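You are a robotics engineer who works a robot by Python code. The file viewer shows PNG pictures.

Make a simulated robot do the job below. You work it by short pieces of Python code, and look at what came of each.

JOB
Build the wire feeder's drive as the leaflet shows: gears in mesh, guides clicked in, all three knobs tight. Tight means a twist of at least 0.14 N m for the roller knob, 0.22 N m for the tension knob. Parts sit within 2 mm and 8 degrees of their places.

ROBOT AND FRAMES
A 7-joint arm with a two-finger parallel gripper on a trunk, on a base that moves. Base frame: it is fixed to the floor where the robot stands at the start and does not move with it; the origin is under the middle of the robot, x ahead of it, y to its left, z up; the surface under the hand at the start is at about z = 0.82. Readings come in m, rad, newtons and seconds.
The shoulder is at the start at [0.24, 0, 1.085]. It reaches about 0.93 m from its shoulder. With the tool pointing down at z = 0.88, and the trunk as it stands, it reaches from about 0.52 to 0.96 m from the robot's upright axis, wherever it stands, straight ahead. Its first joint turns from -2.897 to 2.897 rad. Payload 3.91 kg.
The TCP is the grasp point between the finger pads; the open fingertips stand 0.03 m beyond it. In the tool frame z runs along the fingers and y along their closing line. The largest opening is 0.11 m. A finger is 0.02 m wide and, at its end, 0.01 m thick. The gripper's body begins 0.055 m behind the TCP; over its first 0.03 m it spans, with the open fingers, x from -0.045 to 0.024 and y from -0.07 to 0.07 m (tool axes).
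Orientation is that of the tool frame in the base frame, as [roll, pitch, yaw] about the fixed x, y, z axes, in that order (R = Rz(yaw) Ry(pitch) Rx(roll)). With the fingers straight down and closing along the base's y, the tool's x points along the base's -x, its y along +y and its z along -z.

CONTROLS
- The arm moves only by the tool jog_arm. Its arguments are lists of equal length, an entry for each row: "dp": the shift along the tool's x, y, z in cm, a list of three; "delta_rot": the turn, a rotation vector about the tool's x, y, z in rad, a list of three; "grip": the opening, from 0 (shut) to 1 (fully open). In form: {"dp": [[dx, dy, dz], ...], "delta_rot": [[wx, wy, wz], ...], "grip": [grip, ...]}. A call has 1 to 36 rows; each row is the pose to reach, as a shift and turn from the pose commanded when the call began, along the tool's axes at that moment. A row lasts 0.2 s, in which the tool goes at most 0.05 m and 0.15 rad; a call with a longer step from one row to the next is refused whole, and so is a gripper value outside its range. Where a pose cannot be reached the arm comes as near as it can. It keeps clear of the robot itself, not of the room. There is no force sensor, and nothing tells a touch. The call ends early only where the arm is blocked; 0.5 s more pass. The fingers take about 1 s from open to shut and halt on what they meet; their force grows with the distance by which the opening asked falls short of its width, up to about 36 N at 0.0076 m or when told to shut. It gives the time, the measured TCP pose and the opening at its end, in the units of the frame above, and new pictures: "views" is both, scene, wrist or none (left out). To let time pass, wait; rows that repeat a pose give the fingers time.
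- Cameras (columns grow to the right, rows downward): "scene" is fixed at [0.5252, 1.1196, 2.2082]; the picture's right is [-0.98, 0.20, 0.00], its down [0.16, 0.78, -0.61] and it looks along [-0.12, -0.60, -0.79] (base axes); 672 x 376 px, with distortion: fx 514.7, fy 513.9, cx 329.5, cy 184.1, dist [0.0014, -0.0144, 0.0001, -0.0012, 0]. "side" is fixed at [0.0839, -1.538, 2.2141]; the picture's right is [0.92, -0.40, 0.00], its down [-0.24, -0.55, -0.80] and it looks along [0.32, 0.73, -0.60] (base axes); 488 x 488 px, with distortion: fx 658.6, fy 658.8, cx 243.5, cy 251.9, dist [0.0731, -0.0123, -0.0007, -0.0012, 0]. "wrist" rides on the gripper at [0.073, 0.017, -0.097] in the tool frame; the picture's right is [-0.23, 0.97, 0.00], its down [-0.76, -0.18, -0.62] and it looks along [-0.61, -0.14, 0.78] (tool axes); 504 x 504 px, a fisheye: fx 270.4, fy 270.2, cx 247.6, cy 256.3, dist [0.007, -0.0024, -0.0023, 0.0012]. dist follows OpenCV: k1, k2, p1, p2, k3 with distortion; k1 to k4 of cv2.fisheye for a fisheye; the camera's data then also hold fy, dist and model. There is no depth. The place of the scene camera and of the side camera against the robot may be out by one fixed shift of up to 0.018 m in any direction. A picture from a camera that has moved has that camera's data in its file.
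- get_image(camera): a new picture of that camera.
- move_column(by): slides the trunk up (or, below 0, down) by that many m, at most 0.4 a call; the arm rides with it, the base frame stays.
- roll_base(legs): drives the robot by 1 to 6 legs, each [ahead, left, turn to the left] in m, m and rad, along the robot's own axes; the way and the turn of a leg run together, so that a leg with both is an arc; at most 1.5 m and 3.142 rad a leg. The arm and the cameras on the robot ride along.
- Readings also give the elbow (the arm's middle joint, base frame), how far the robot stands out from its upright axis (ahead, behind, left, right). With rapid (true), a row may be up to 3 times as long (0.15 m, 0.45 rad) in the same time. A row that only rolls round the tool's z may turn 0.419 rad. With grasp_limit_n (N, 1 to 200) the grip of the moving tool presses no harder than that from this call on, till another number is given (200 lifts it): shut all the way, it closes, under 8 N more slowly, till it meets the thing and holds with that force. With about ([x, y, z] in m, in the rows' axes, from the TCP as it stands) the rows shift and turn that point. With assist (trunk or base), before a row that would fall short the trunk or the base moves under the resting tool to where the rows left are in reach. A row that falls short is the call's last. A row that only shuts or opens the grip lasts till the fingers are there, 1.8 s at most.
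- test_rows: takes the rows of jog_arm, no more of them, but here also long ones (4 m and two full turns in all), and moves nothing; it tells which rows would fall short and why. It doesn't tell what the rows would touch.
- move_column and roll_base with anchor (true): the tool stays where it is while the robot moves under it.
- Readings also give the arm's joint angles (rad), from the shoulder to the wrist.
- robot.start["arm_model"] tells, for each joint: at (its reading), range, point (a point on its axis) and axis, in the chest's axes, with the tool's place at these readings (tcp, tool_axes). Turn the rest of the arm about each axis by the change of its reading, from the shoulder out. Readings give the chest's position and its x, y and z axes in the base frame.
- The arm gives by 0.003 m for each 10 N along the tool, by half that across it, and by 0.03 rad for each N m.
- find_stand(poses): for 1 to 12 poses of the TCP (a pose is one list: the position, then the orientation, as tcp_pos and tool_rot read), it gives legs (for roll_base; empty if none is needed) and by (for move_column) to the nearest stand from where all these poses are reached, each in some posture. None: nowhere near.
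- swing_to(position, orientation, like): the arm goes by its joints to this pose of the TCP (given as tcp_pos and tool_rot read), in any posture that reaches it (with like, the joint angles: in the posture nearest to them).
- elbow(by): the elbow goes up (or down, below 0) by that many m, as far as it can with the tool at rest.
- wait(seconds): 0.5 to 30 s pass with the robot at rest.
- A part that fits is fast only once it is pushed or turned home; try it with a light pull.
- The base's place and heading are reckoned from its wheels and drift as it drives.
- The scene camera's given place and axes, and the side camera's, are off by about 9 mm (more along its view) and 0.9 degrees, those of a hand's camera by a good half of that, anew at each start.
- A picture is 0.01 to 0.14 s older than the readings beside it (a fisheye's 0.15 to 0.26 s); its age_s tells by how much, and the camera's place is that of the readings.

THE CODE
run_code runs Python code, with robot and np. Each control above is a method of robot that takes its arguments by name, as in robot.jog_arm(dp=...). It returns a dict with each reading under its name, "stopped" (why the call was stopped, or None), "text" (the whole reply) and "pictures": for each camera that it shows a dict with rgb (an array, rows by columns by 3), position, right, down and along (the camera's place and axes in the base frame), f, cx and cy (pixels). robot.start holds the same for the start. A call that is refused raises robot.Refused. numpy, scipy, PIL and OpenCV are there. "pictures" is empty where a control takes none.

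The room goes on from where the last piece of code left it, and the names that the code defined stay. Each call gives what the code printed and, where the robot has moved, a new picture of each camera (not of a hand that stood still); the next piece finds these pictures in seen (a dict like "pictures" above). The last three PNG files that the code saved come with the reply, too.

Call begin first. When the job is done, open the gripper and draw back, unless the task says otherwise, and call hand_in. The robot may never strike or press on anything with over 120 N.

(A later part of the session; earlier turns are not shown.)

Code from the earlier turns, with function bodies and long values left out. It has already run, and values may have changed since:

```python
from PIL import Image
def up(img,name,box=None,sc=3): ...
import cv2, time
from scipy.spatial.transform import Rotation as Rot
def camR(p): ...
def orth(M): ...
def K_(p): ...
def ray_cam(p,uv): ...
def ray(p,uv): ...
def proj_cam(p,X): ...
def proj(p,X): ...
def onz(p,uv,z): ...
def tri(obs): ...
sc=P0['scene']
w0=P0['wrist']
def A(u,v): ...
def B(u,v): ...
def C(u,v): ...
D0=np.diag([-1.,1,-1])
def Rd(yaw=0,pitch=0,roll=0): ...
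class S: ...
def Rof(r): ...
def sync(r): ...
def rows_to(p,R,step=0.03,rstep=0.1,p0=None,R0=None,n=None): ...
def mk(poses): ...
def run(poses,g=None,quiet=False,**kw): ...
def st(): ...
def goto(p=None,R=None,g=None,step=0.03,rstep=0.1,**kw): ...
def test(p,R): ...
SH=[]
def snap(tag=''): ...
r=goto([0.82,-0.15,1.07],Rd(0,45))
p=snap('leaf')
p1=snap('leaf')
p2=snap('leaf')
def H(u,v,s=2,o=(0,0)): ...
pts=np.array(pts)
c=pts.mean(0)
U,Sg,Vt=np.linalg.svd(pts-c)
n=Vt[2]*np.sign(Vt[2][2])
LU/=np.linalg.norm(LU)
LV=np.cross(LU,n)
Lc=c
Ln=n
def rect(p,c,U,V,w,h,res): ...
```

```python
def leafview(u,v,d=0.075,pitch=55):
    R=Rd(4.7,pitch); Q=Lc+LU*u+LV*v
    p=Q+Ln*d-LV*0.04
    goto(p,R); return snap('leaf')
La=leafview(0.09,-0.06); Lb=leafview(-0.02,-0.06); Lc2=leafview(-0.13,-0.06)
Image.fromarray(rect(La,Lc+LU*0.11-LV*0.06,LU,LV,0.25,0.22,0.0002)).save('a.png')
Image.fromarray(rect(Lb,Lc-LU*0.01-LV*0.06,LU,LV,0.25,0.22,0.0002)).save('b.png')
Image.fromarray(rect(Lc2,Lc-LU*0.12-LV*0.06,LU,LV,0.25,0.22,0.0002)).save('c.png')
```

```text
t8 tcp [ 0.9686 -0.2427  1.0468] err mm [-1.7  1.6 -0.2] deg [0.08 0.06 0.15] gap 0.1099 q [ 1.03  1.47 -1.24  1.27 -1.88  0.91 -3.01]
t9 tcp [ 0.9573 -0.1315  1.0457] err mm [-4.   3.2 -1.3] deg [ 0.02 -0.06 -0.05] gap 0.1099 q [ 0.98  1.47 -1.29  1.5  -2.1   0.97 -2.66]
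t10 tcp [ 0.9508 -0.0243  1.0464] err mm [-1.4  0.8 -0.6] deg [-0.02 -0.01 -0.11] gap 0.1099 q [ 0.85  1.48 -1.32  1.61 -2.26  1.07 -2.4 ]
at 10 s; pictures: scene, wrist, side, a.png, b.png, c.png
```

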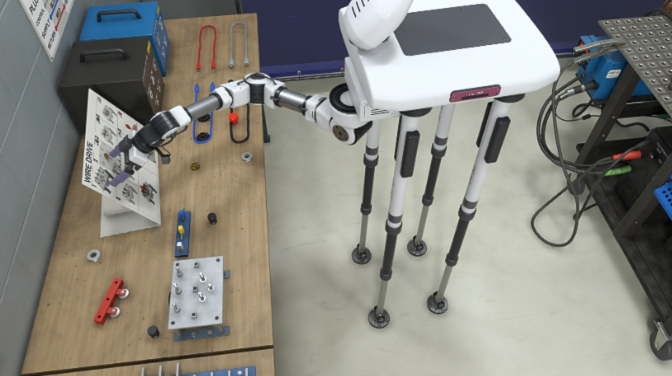

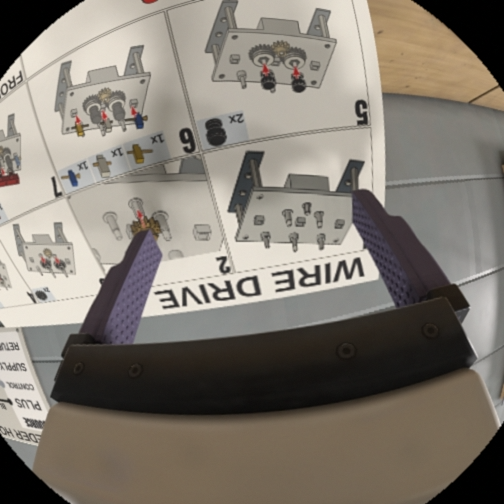

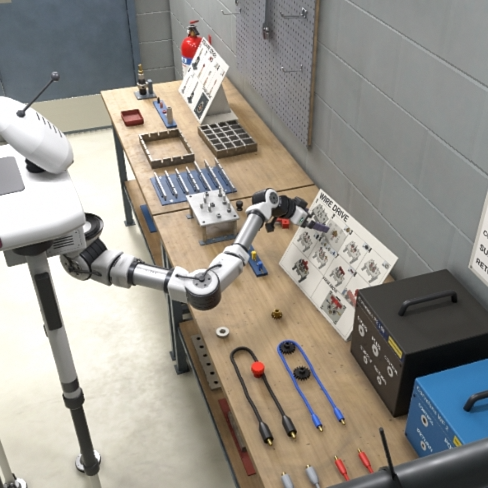

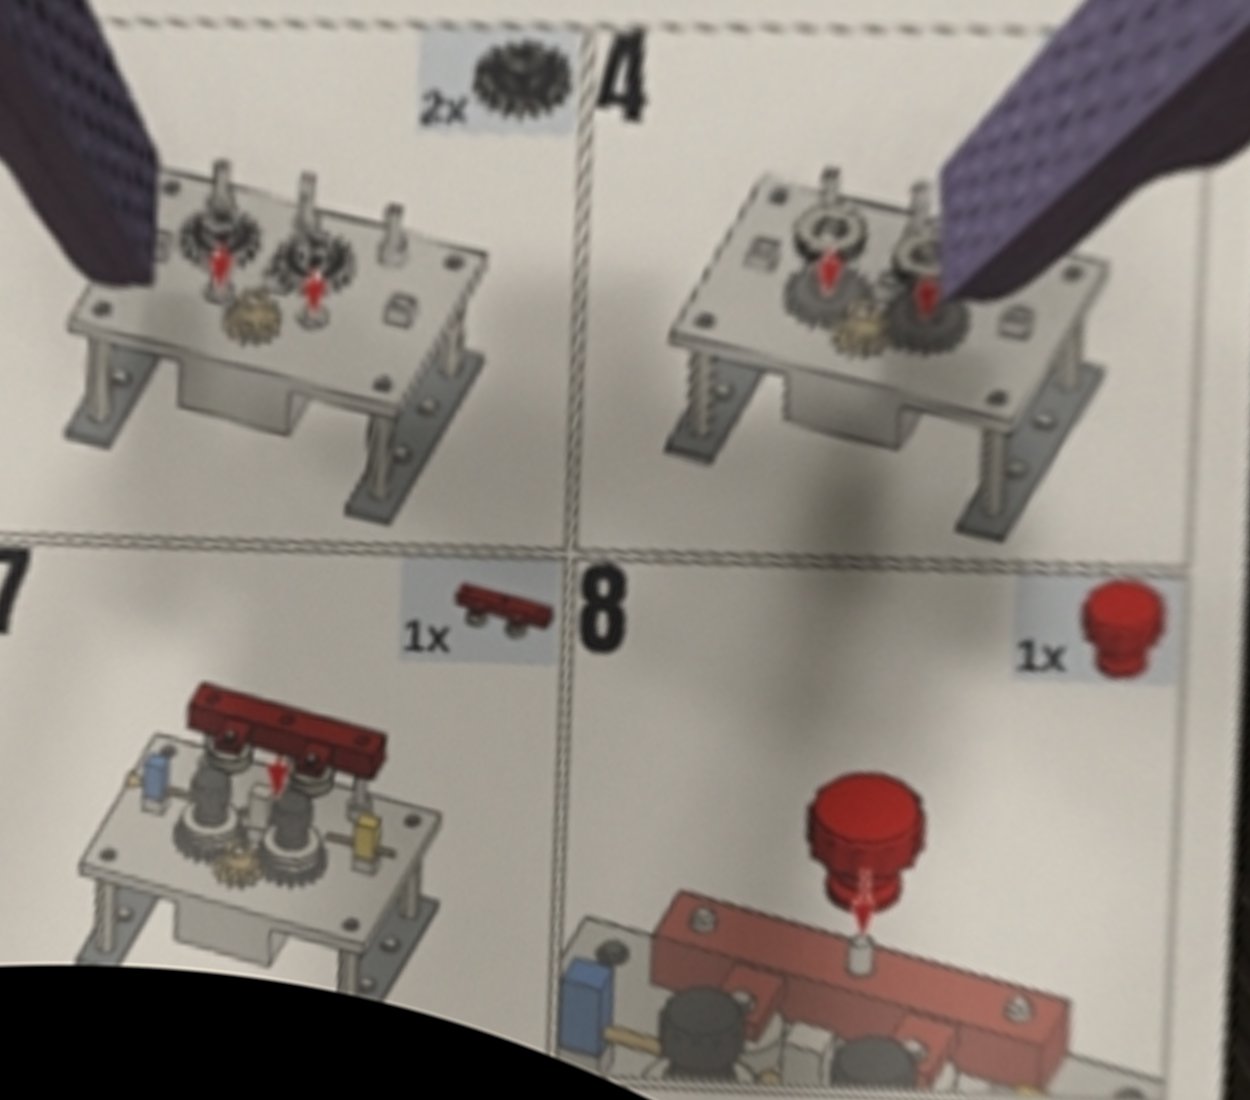

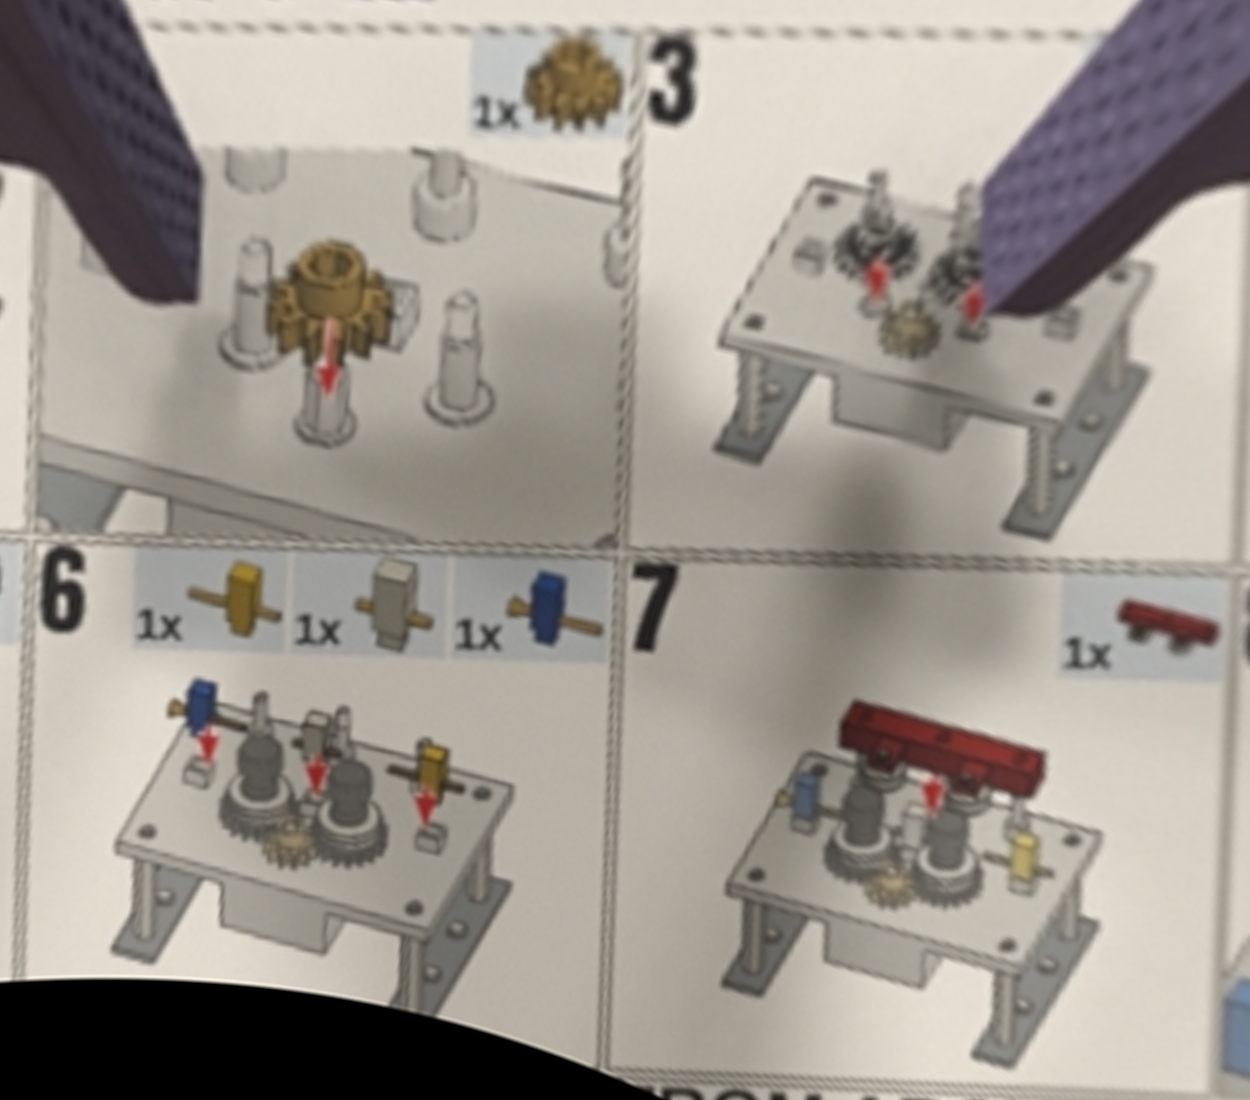

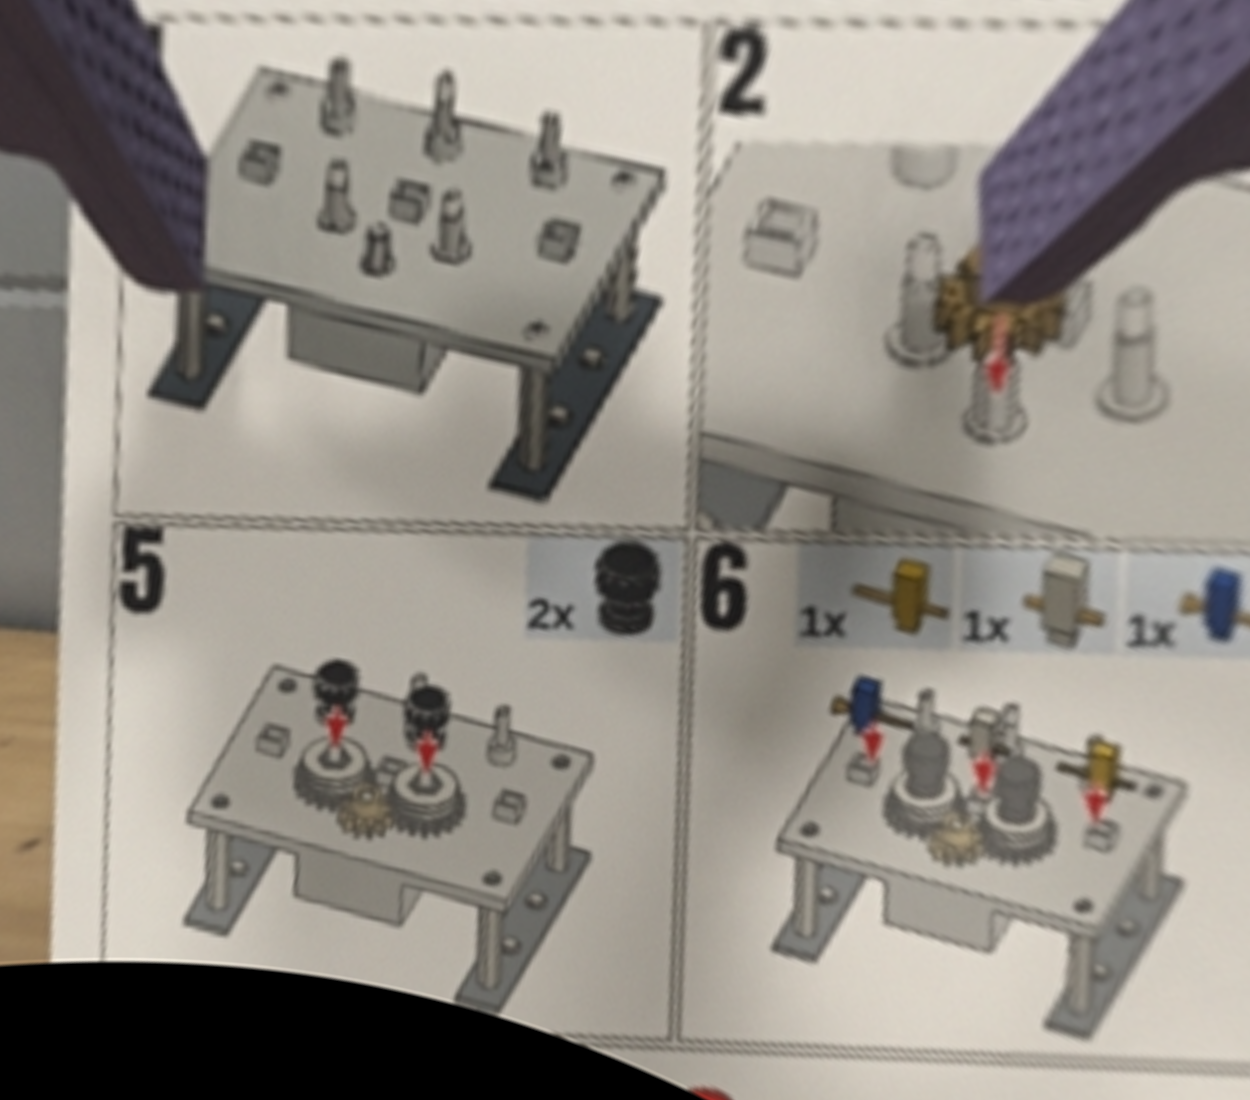

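```python
Ld=leafview(-0.10,0.02,0.08,45); Le=leafview(0.11,0.02,0.08,45)
Image.fromarray(rect(Ld,Lc-LU*0.11+LV*0.08,LU,LV,0.15,0.12,0.00013)).save('a.png')
Image.fromarray(rect(Le,Lc+LU*0.11+LV*0.08,LU,LV,0.15,0.12,0.00013)).save('b.png')
Lf=leafview(0.13,-0.10,0.085,50)
Image.fromarray(rect(Lf,Lc+LU*0.13-LV*0.11,LU,LV,0.2,0.12,0.00015)).save('c.png')
```

```text
t12 tcp [ 0.909  -0.0588  0.9798] err mm [-0.1 -0.1 -1.4] deg [-0.12  0.13  0.04] gap 0.1099 q [ 0.96  1.42 -1.38  1.69 -2.17  1.14 -2.47]
t14 tcp [ 0.9257 -0.2671  0.9819] err mm [-0.6  0.9  0.7] deg [-0.12  0.13 -0.02] gap 0.1099 q [ 1.13  1.48 -1.38  1.33 -1.8   0.95 -3.02]
t14 tcp [ 0.9348 -0.2692  1.0011] err mm [-50.9  14.  -85.3] deg [-0.19  4.28 -0.39] gap 0.1099 q [ 1.12  1.55 -1.45  1.3  -1.72  0.88 -3.01]
at 14 s; pictures: scene, wrist, side, a.png, b.png, c.png
```

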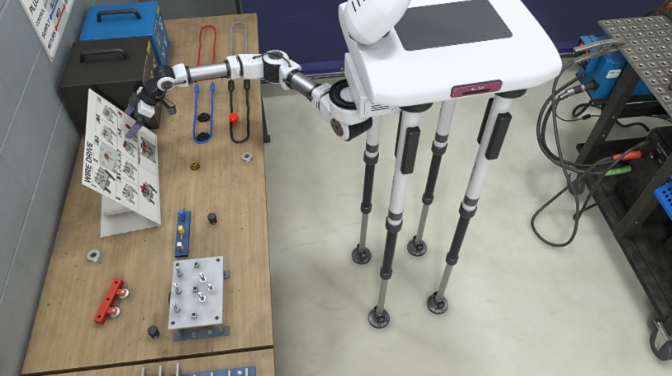

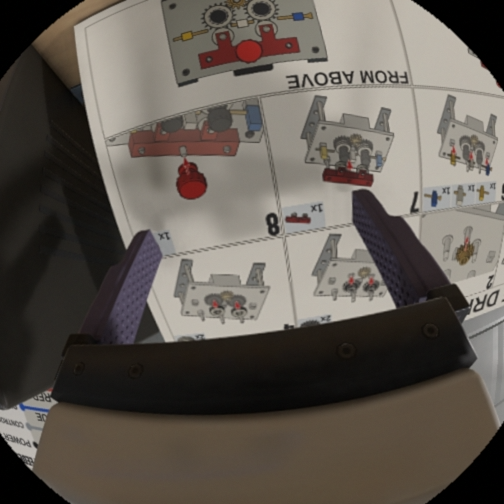

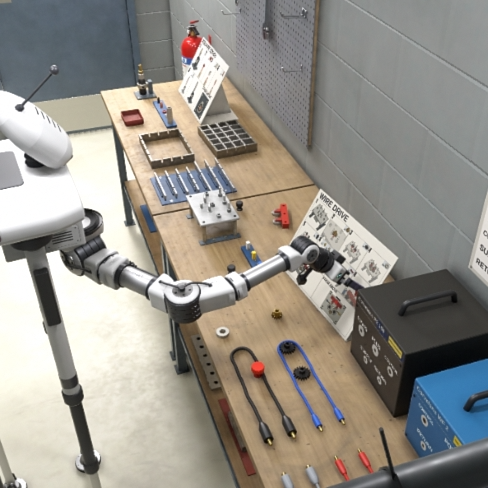

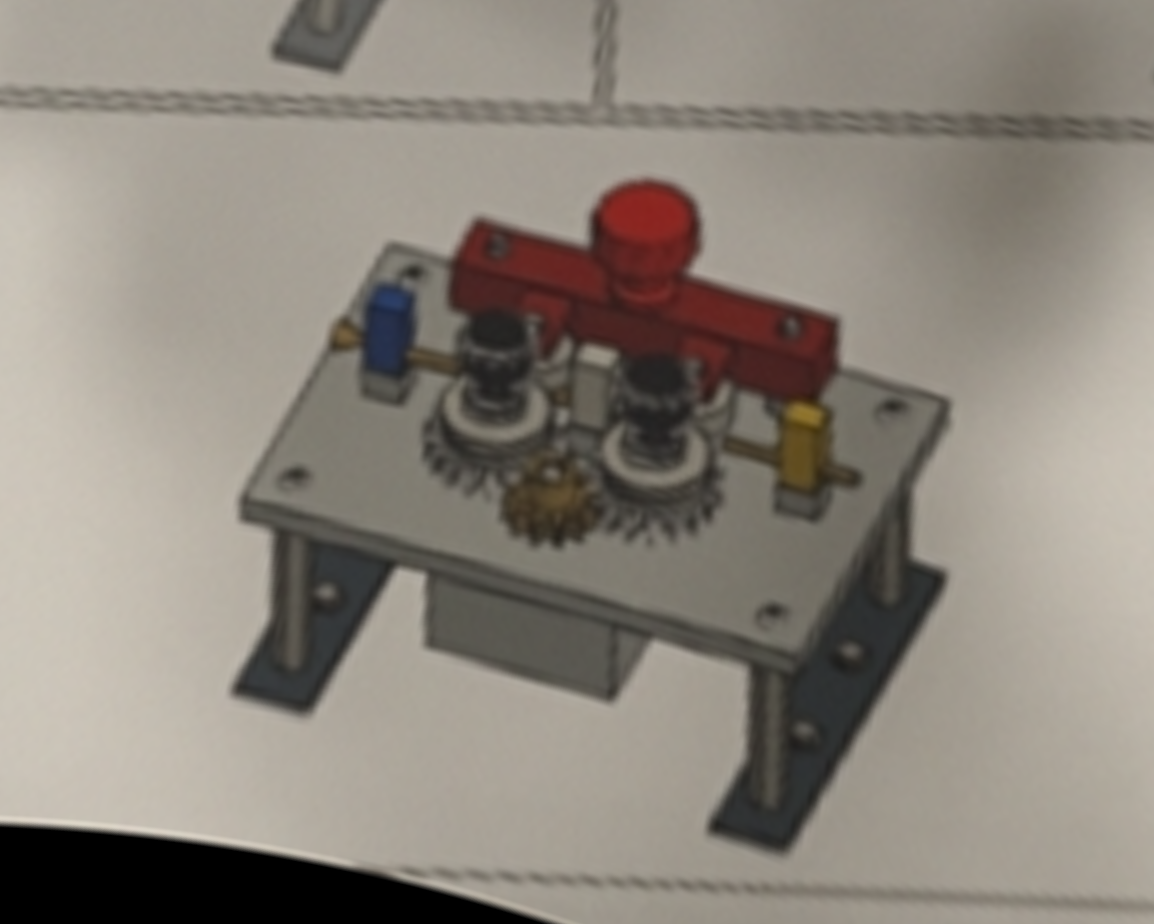

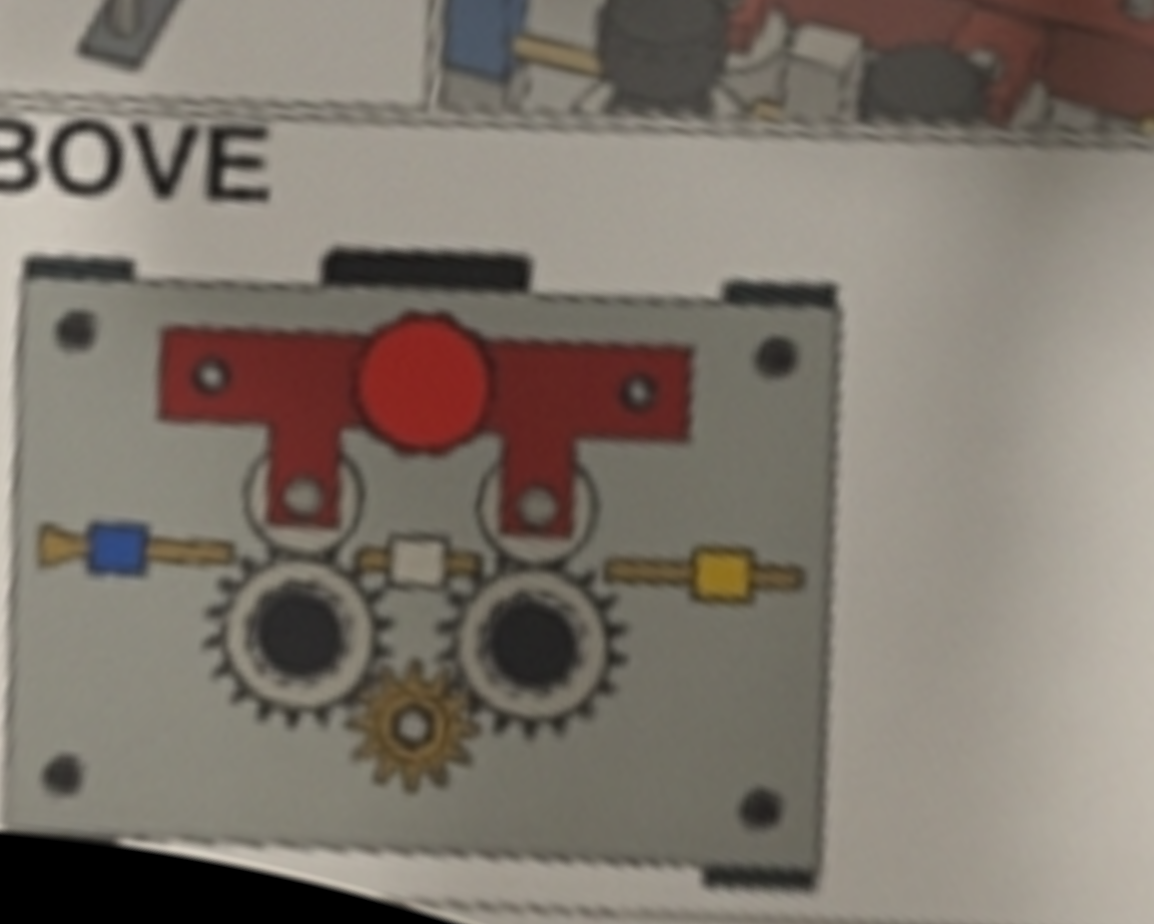

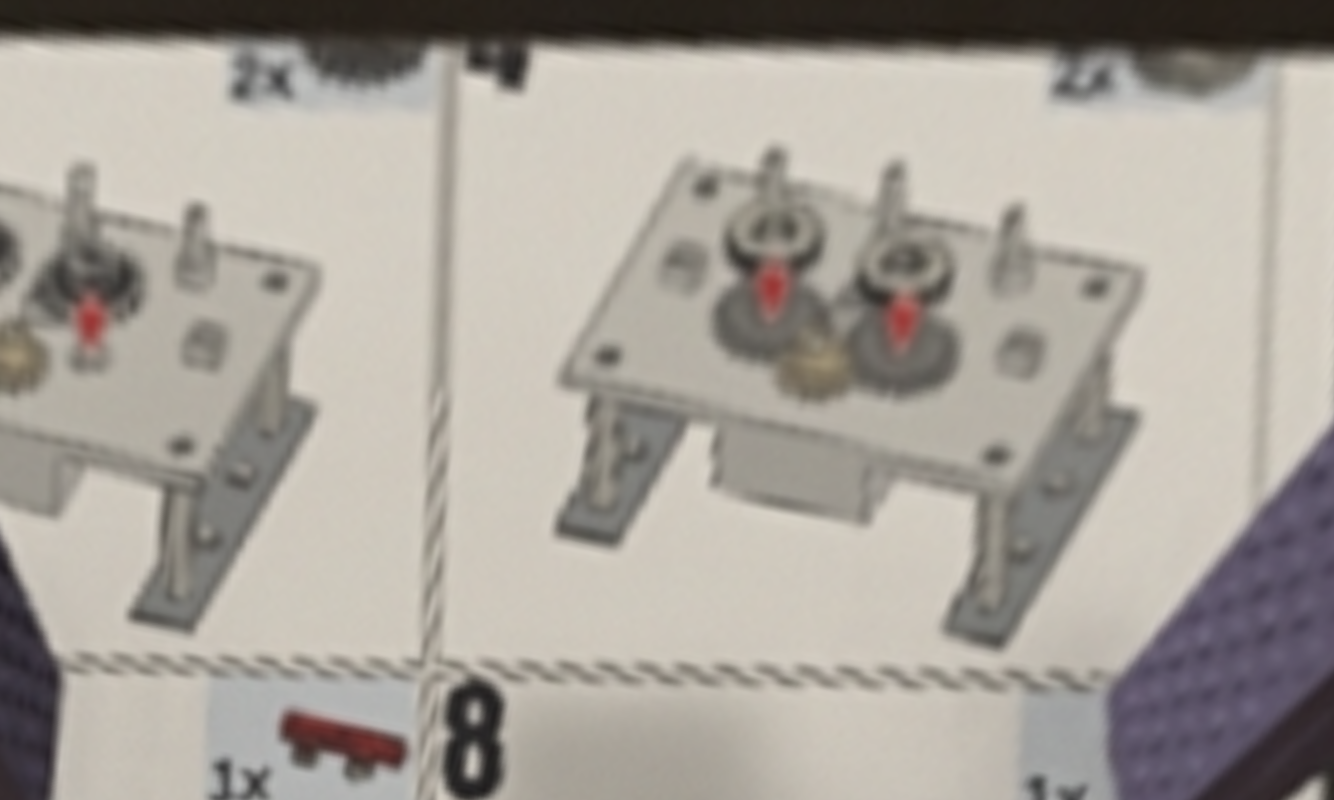

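```python
print(S.r['text']); print(S.r.keys())
sync(S.r)
r=goto(S.p+Ln*0.1+np.array([0,0.08,0.03]),Rd(0,40)); print(r['text'])
```

```text
time: 14.4
tcp_pos: [0.9348, -0.2692, 1.0011]
tool_rot: [3.138, 0.798, -3.069]
finger_gap: 0.1099
joint angles: [1.115, 1.546, -1.452, 1.295, -1.719, 0.885, -3.011]
elbow: [0.4295, -0.3061, 1.107]
out of reach, approached as far as the arm can: row 1 (row 1: joint 7 at its end (1 is at the shoulder); short by 0.005 m and 0.0 rad)
joints allow a turn about the tool's z of: [6.109, 0.0]
trunk travel left (down, up): [-0.616, 0.067]
robot x, y, heading: [-0.001, 0.0005, -0.001]
stands out: [0.967, 0.34, 0.34, 0.372]
chest position: [0.1406, -0.0002, 1.1124]
chest axes: [[1.0, 0.0, 0.0003], [0.0, 1.0, -0.0001], [-0.0003, 0.0001, 1.0]]
dict_keys(['stopped', 'text', 'time', 'tcp_pos', 'tool_rot', 'finger_gap', 'joint angles', 'elbow', 'out of reach, approached as far as the arm can', "joints allow a turn about the tool's z of", 'trunk travel left (down, up)', 'robot x, y, heading', 'stands out', 'chest position', 'chest axes', 'pictures'])
t16 tcp [ 0.8484 -0.1963  1.0811] err mm [-1.2 -0.1 -1.9] deg [-0.07  0.01 -0.09] gap 0.1099 q [ 1.26  1.78 -1.45  1.7  -1.68  1.04 -2.6 ]
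time: 15.9
tcp_pos: [0.8484, -0.1963, 1.0811]
tool_rot: [-3.14, 0.698, 3.141]
finger_gap: 0.1099
joint angles: [1.262, 1.782, -1.45, 1.696, -1.684, 1.042, -2.604]
elbow: [0.3809, -0.3246, 1.1972]
joints allow a turn about the tool's z of: [6.283, -0.349]
trunk travel left (down, up): [-0.627, 0.055]
robot x, y, heading: [-0.001, 0.0005, -0.001]
stands out: [0.875, 0.34, 0.34, 0.393]
chest position: [0.1399, 0.001, 1.1167]
chest axes: [[1.0, 0.0, 0.0], [0.0, 1.0, 0.0], [0.0, 0.0, 1.0]]
at 16 s; pictures: scene, wrist, side
```

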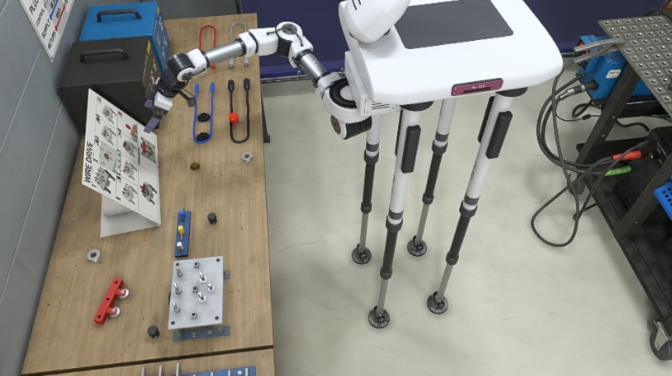

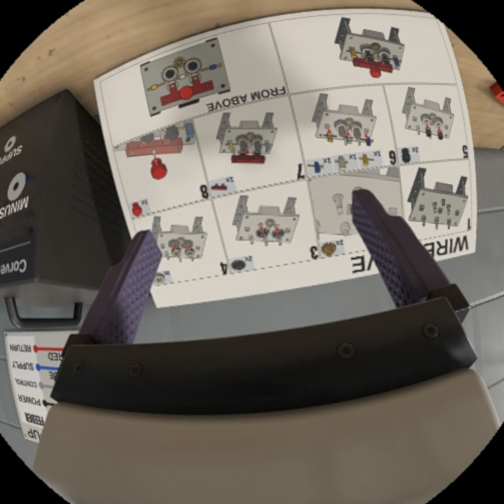

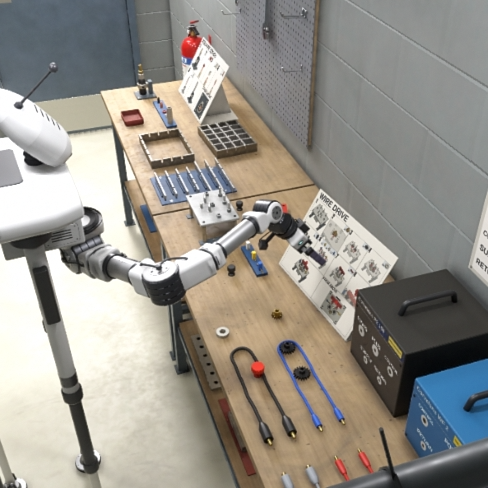

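```python
class Short(Exception): pass
def run(poses,g=None,quiet=False,ok=False,**kw):
    if g is not None: S.g=g
    for i in range(0,len(poses),36):
        ch=poses[i:i+36]; dp,dr=mk(ch)
        r=robot.jog_arm(dp=dp,delta_rot=dr,grip=[S.g]*len(ch),**kw)
        S.r=r
        if r['stopped'] or 'out of reach' in r['text']:
            print('STOPPED',r['stopped'],r['text']); sync(r)
            if ok: return r
            raise Short()
        extra=[k for k in r if k not in ('stopped','text','time','tcp_pos','tool_rot','finger_gap','joint angles','elbow',"joints allow a turn about the tool's z of",'trunk travel left (down, up)','robot x, y, heading','stands out','chest position','chest axes','pictures')]
        if extra: print({k:r[k] for k in extra})
        S.p,S.R=np.array(ch[-1][0],float),ch[-1][1]
    if not quiet: st()
    return r
def top(p,c,z,w=0.1,res=0.0002,h=None):
    # top view: picture up = +x, picture left = +y
    return rect(p,[c[0],c[1],z],[0,-1,0],[-1,0,0],w,h or w,res)
def sv(name,*ims,cols=None):
    ims=[np.asarray(i) for i in ims]; cols=cols or len(ims)
    h=max(i.shape[0] for i in ims); w=max(i.shape[1] for i in ims); rws=-(-len(ims)//cols)
    out=np.zeros((h*rws,w*cols,3),np.uint8)
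    for k,i in enumerate(ims): out[(k//cols)*h:(k//cols)*h+i.shape[0],(k%cols)*w:(k%cols)*w+i.shape[1]]=i
    Image.fromarray(out).save(name)
goto([0.72,-0.25,1.03],Rd(0,0)); s1=snap('surv')
goto([0.72,-0.08,1.03],Rd(0,0)); s2=snap('surv')
goto([0.76,0.12,1.03],Rd(0,0)); s3=snap('surv')
up(s1['rgb'],'a.png',None,2);up(s2['rgb'],'b.png',None,2);up(s3['rgb'],'c.png',None,2)
```

```text
t18 tcp [ 0.7172 -0.252   1.0275] err mm [-2.8 -2.  -2.5] deg [-0.15 -0.23  0.32] gap 0.1099 q [ 1.31  1.85 -1.54  1.6  -1.3   1.58 -2.85]
t19 tcp [ 0.7203 -0.0802  1.0276] err mm [ 0.3 -0.2 -2.4] deg [-0.26 -0.12  0.32] gap 0.1099 q [ 1.1   1.9  -1.53  1.81 -1.24  1.53 -2.44]
t21 tcp [0.7587 0.1187 1.0266] err mm [-1.3 -1.3 -3.4] deg [-0.38 -0.06  0.26] gap 0.1099 q [ 0.61  1.92 -1.6   1.64 -1.23  1.52 -2.14]
at 21 s; pictures: scene, wrist, side, a.png, b.png, c.png
```

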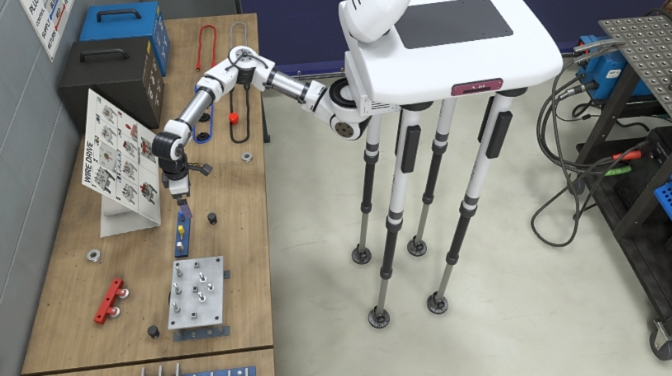

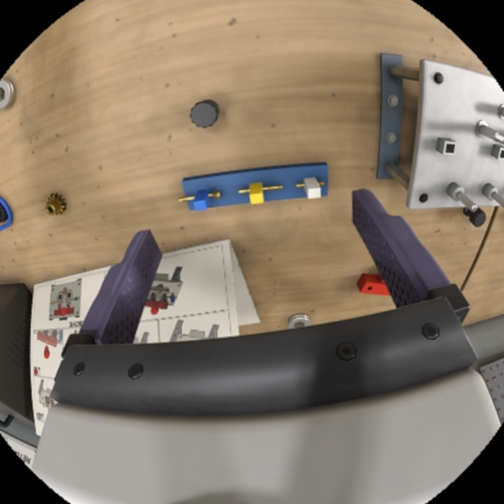

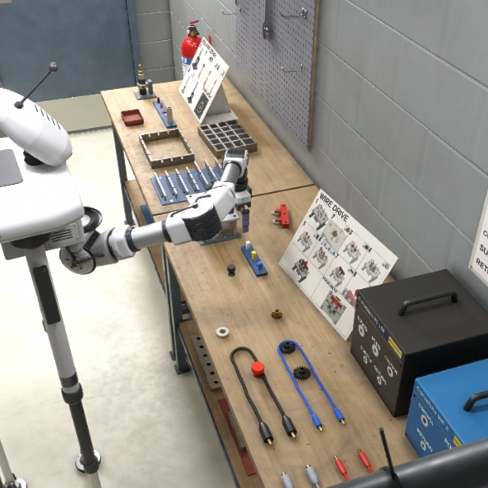

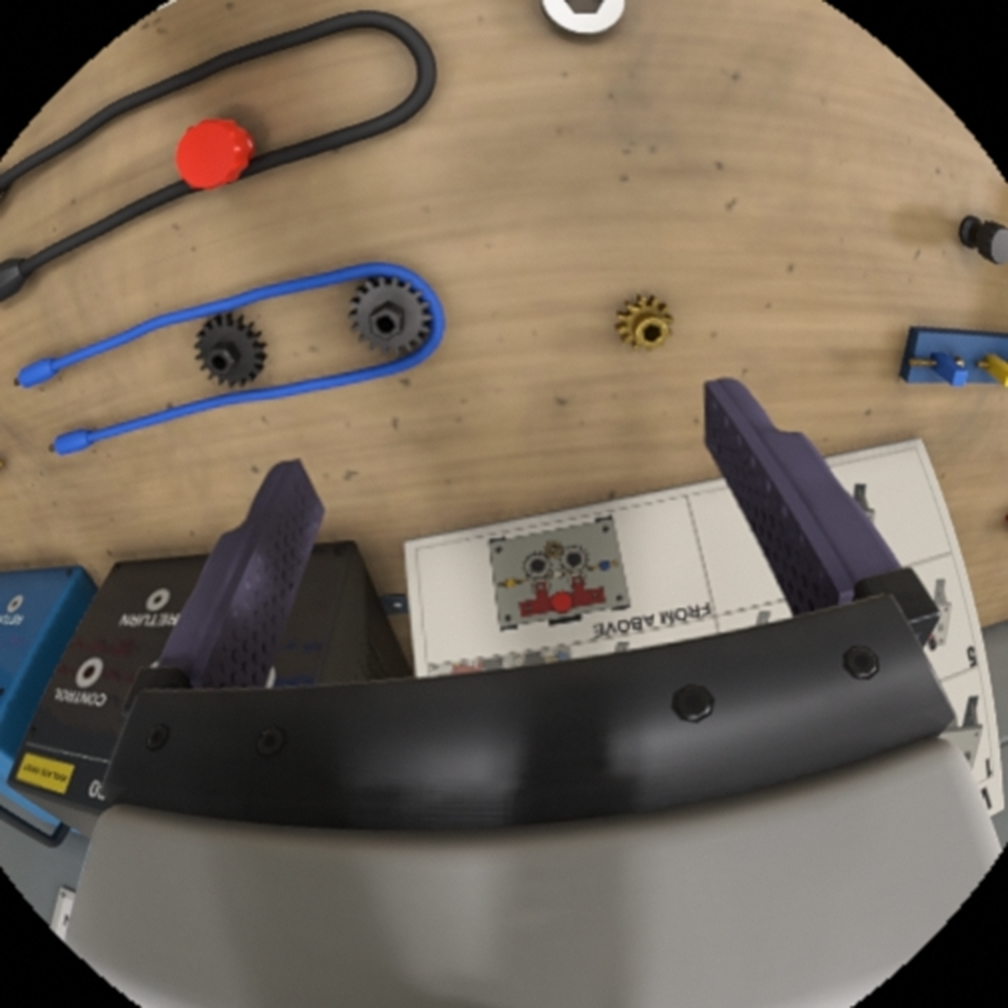

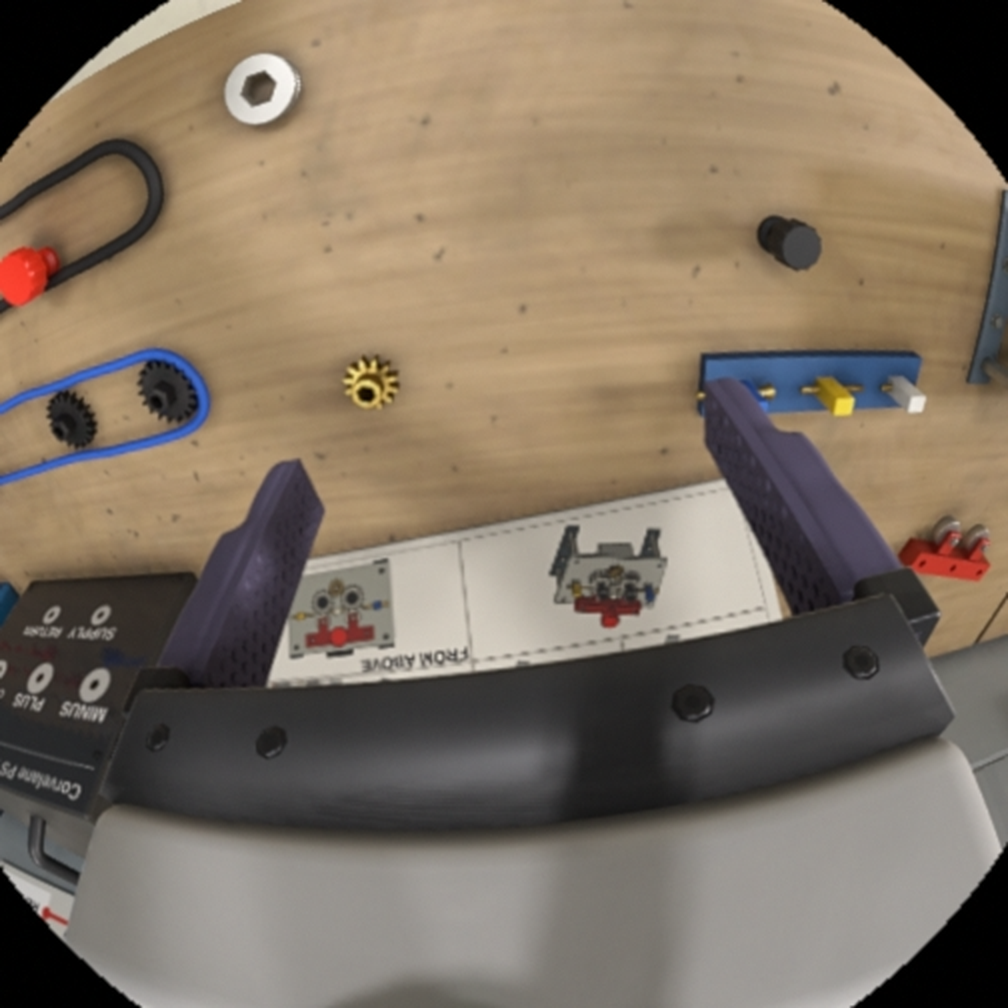

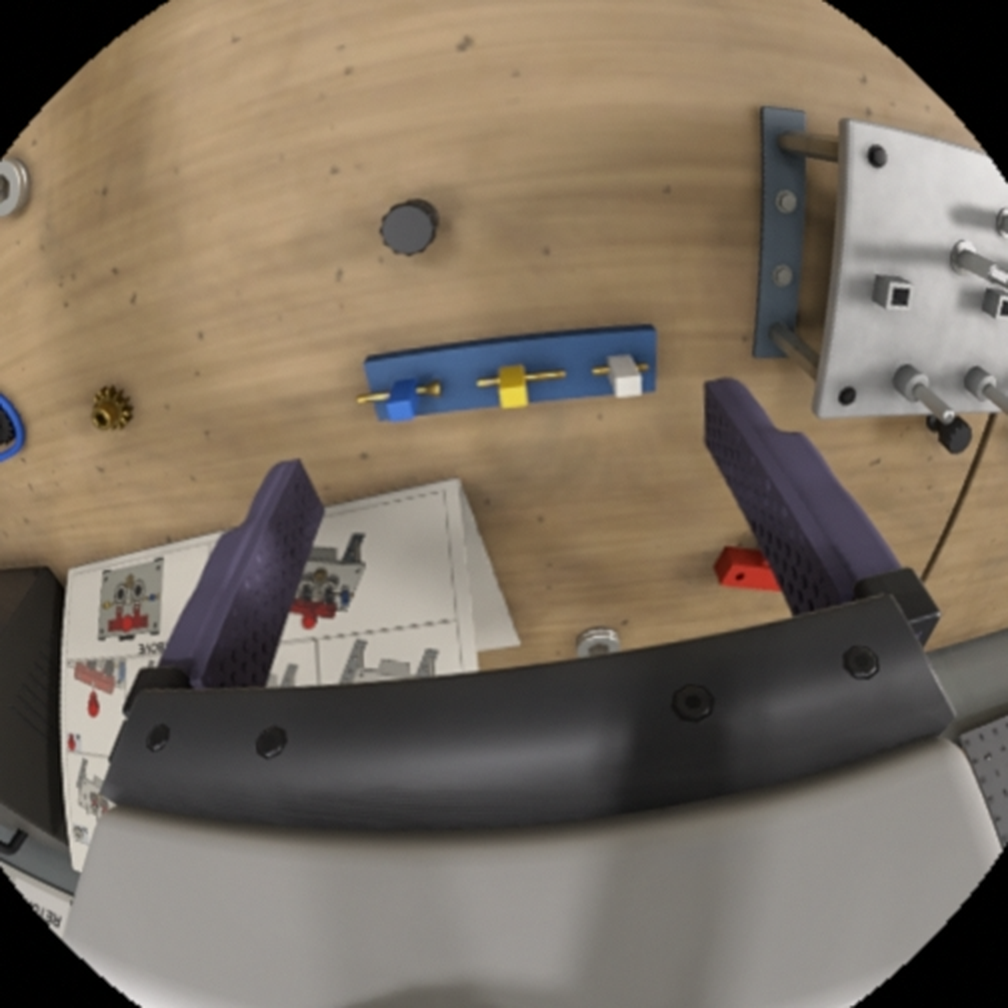

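```python
for a,b in [((733,205),(438,255)),((712,148),(420,217)),((735,76),(425,121)),((842,229),(523,307))]:
    print(tri([(s1,H(*a)),(s2,H(*b))]))
for a,b in [((834,88),(464,43)),((663,451),(283,415)),((861,282),(546,251))]:
    print(tri([(s3,H(*b)),(s2,H(*a))]))
print(onz(w0,[C(300,369),C(600,306),C(900,287),C(1120,299)],0.80))
print(onz(w0,[C(800,222),C(873,222),C(95,385)],0.0))
print(onz(sc,[(378,318),(437,303),(361,254),(417,246)],0.0))
print(robot.find_stand(poses=[[1.11,0.15,0.85,3.1415,0,3.1415],[1.06,0.33,0.85,3.1415,0,3.1415],[0.77,0.41,0.95,3.1415,0,3.1415]])['text'])
```

```text
(array([ 0.6961, -0.1092,  0.8158]), [array([0.2, 1.1]), array([-0.3, -1.1])])
(array([ 0.6673, -0.1148,  0.8081]), [array([1.3, 5.5]), array([-1.9, -5.4])])
(array([ 0.6193, -0.0969,  0.8132]), [array([0.2, 1.3]), array([-0.4, -1.3])])
(array([ 0.7099, -0.0694,  0.8754]), [array([2.5, 9.8]), array([ -3.6, -10.4])])
(array([0.6246, 0.1316, 0.8261]), [array([0. , 0.2]), array([ 0. , -0.2])])
(array([ 0.7941, -0.0081,  0.8865]), [array([-0.9, 11. ]), array([  1.3, -11.3])])
(array([0.7468, 0.1478, 0.8243]), [array([0. , 0.2]), array([ 0. , -0.2])])
[[ 0.5203 -0.0991  0.8   ]
 [ 0.5424  0.1315  0.8   ]
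 [ 0.5637  0.3462  0.8   ]
 [ 0.5819  0.5499  0.8   ]]
[[ 0.5851  0.4688  0.    ]
 [ 0.5996  0.6093  0.    ]
 [ 0.4369 -1.0796  0.    ]]
[[ 0.1255  0.2469  0.    ]
 [-0.1588  0.2306  0.    ]
 [ 0.1234 -0.0893  0.    ]
 [-0.1593 -0.0783  0.    ]]
legs: [[0.225, 0.225, 0.0]]
by: 0.0
at 21 s; pictures: scene, wrist, side
```

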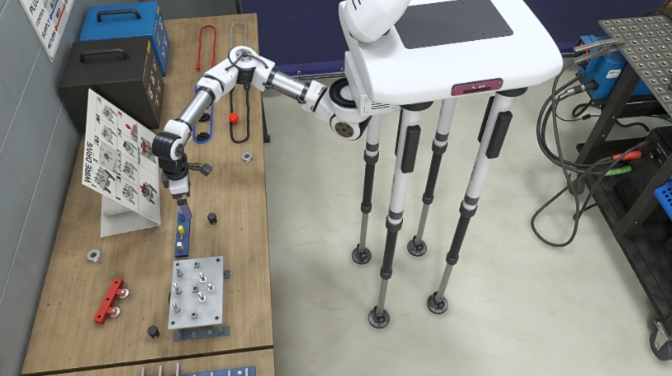

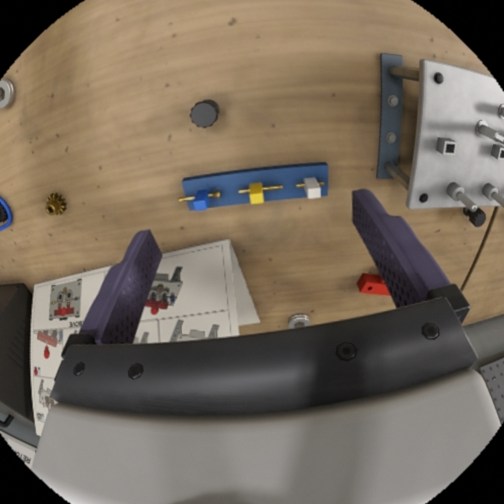

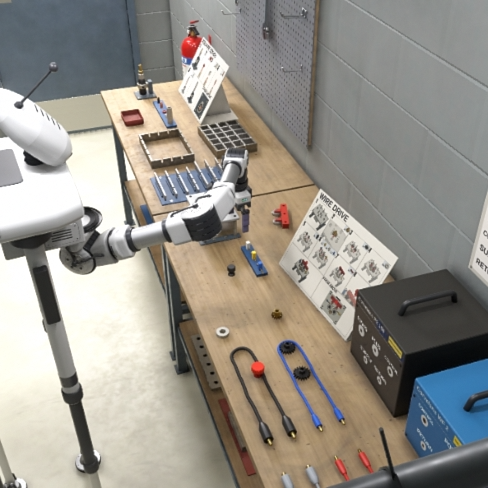

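```python
goto([0.64,0.2,1.08],Rd(0,0))
r=robot.roll_base(legs=[[0.12,0.08,0]]); print(r['text']); sync(r)
goto([0.77,0.40,1.02],Rd(0,0)); c0=snap('cal'); up(c0['rgb'],'a.png',None,2.5)
```

```text
t23 tcp [0.6405 0.1974 1.0764] err mm [ 0.5 -2.6 -3.6] deg [-0.32 -0.23  0.32] gap 0.1099 q [ 0.56  1.93 -1.39  1.9  -1.17  1.62 -1.76]
time: 24.5
tcp_pos: [0.7602, 0.2786, 1.0757]
tool_rot: [-3.136, 0.002, -3.136]
finger_gap: 0.1099
joint angles: [0.562, 1.932, -1.388, 1.904, -1.173, 1.621, -1.763]
elbow: [0.6589, -0.0664, 1.249]
trunk travel left (down, up): [-0.632, 0.05]
robot x, y, heading: [0.116, 0.0848, -0.003]
stands out: [0.686, 0.34, 0.34, 0.34]
chest position: [0.2612, 0.0811, 1.1172]
chest axes: [[1.0, 0.0006, -0.0004], [-0.0006, 1.0, -0.0002], [0.0004, 0.0002, 1.0]]
t26 tcp [0.7711 0.4029 1.0193] err mm [ 1.1  2.9 -0.7] deg [-0.15  0.06  0.32] gap 0.1099 q [ 0.2   1.87 -1.56  1.69 -1.27  1.55 -1.67]
at 26 s; pictures: scene, wrist, side, a.png
```

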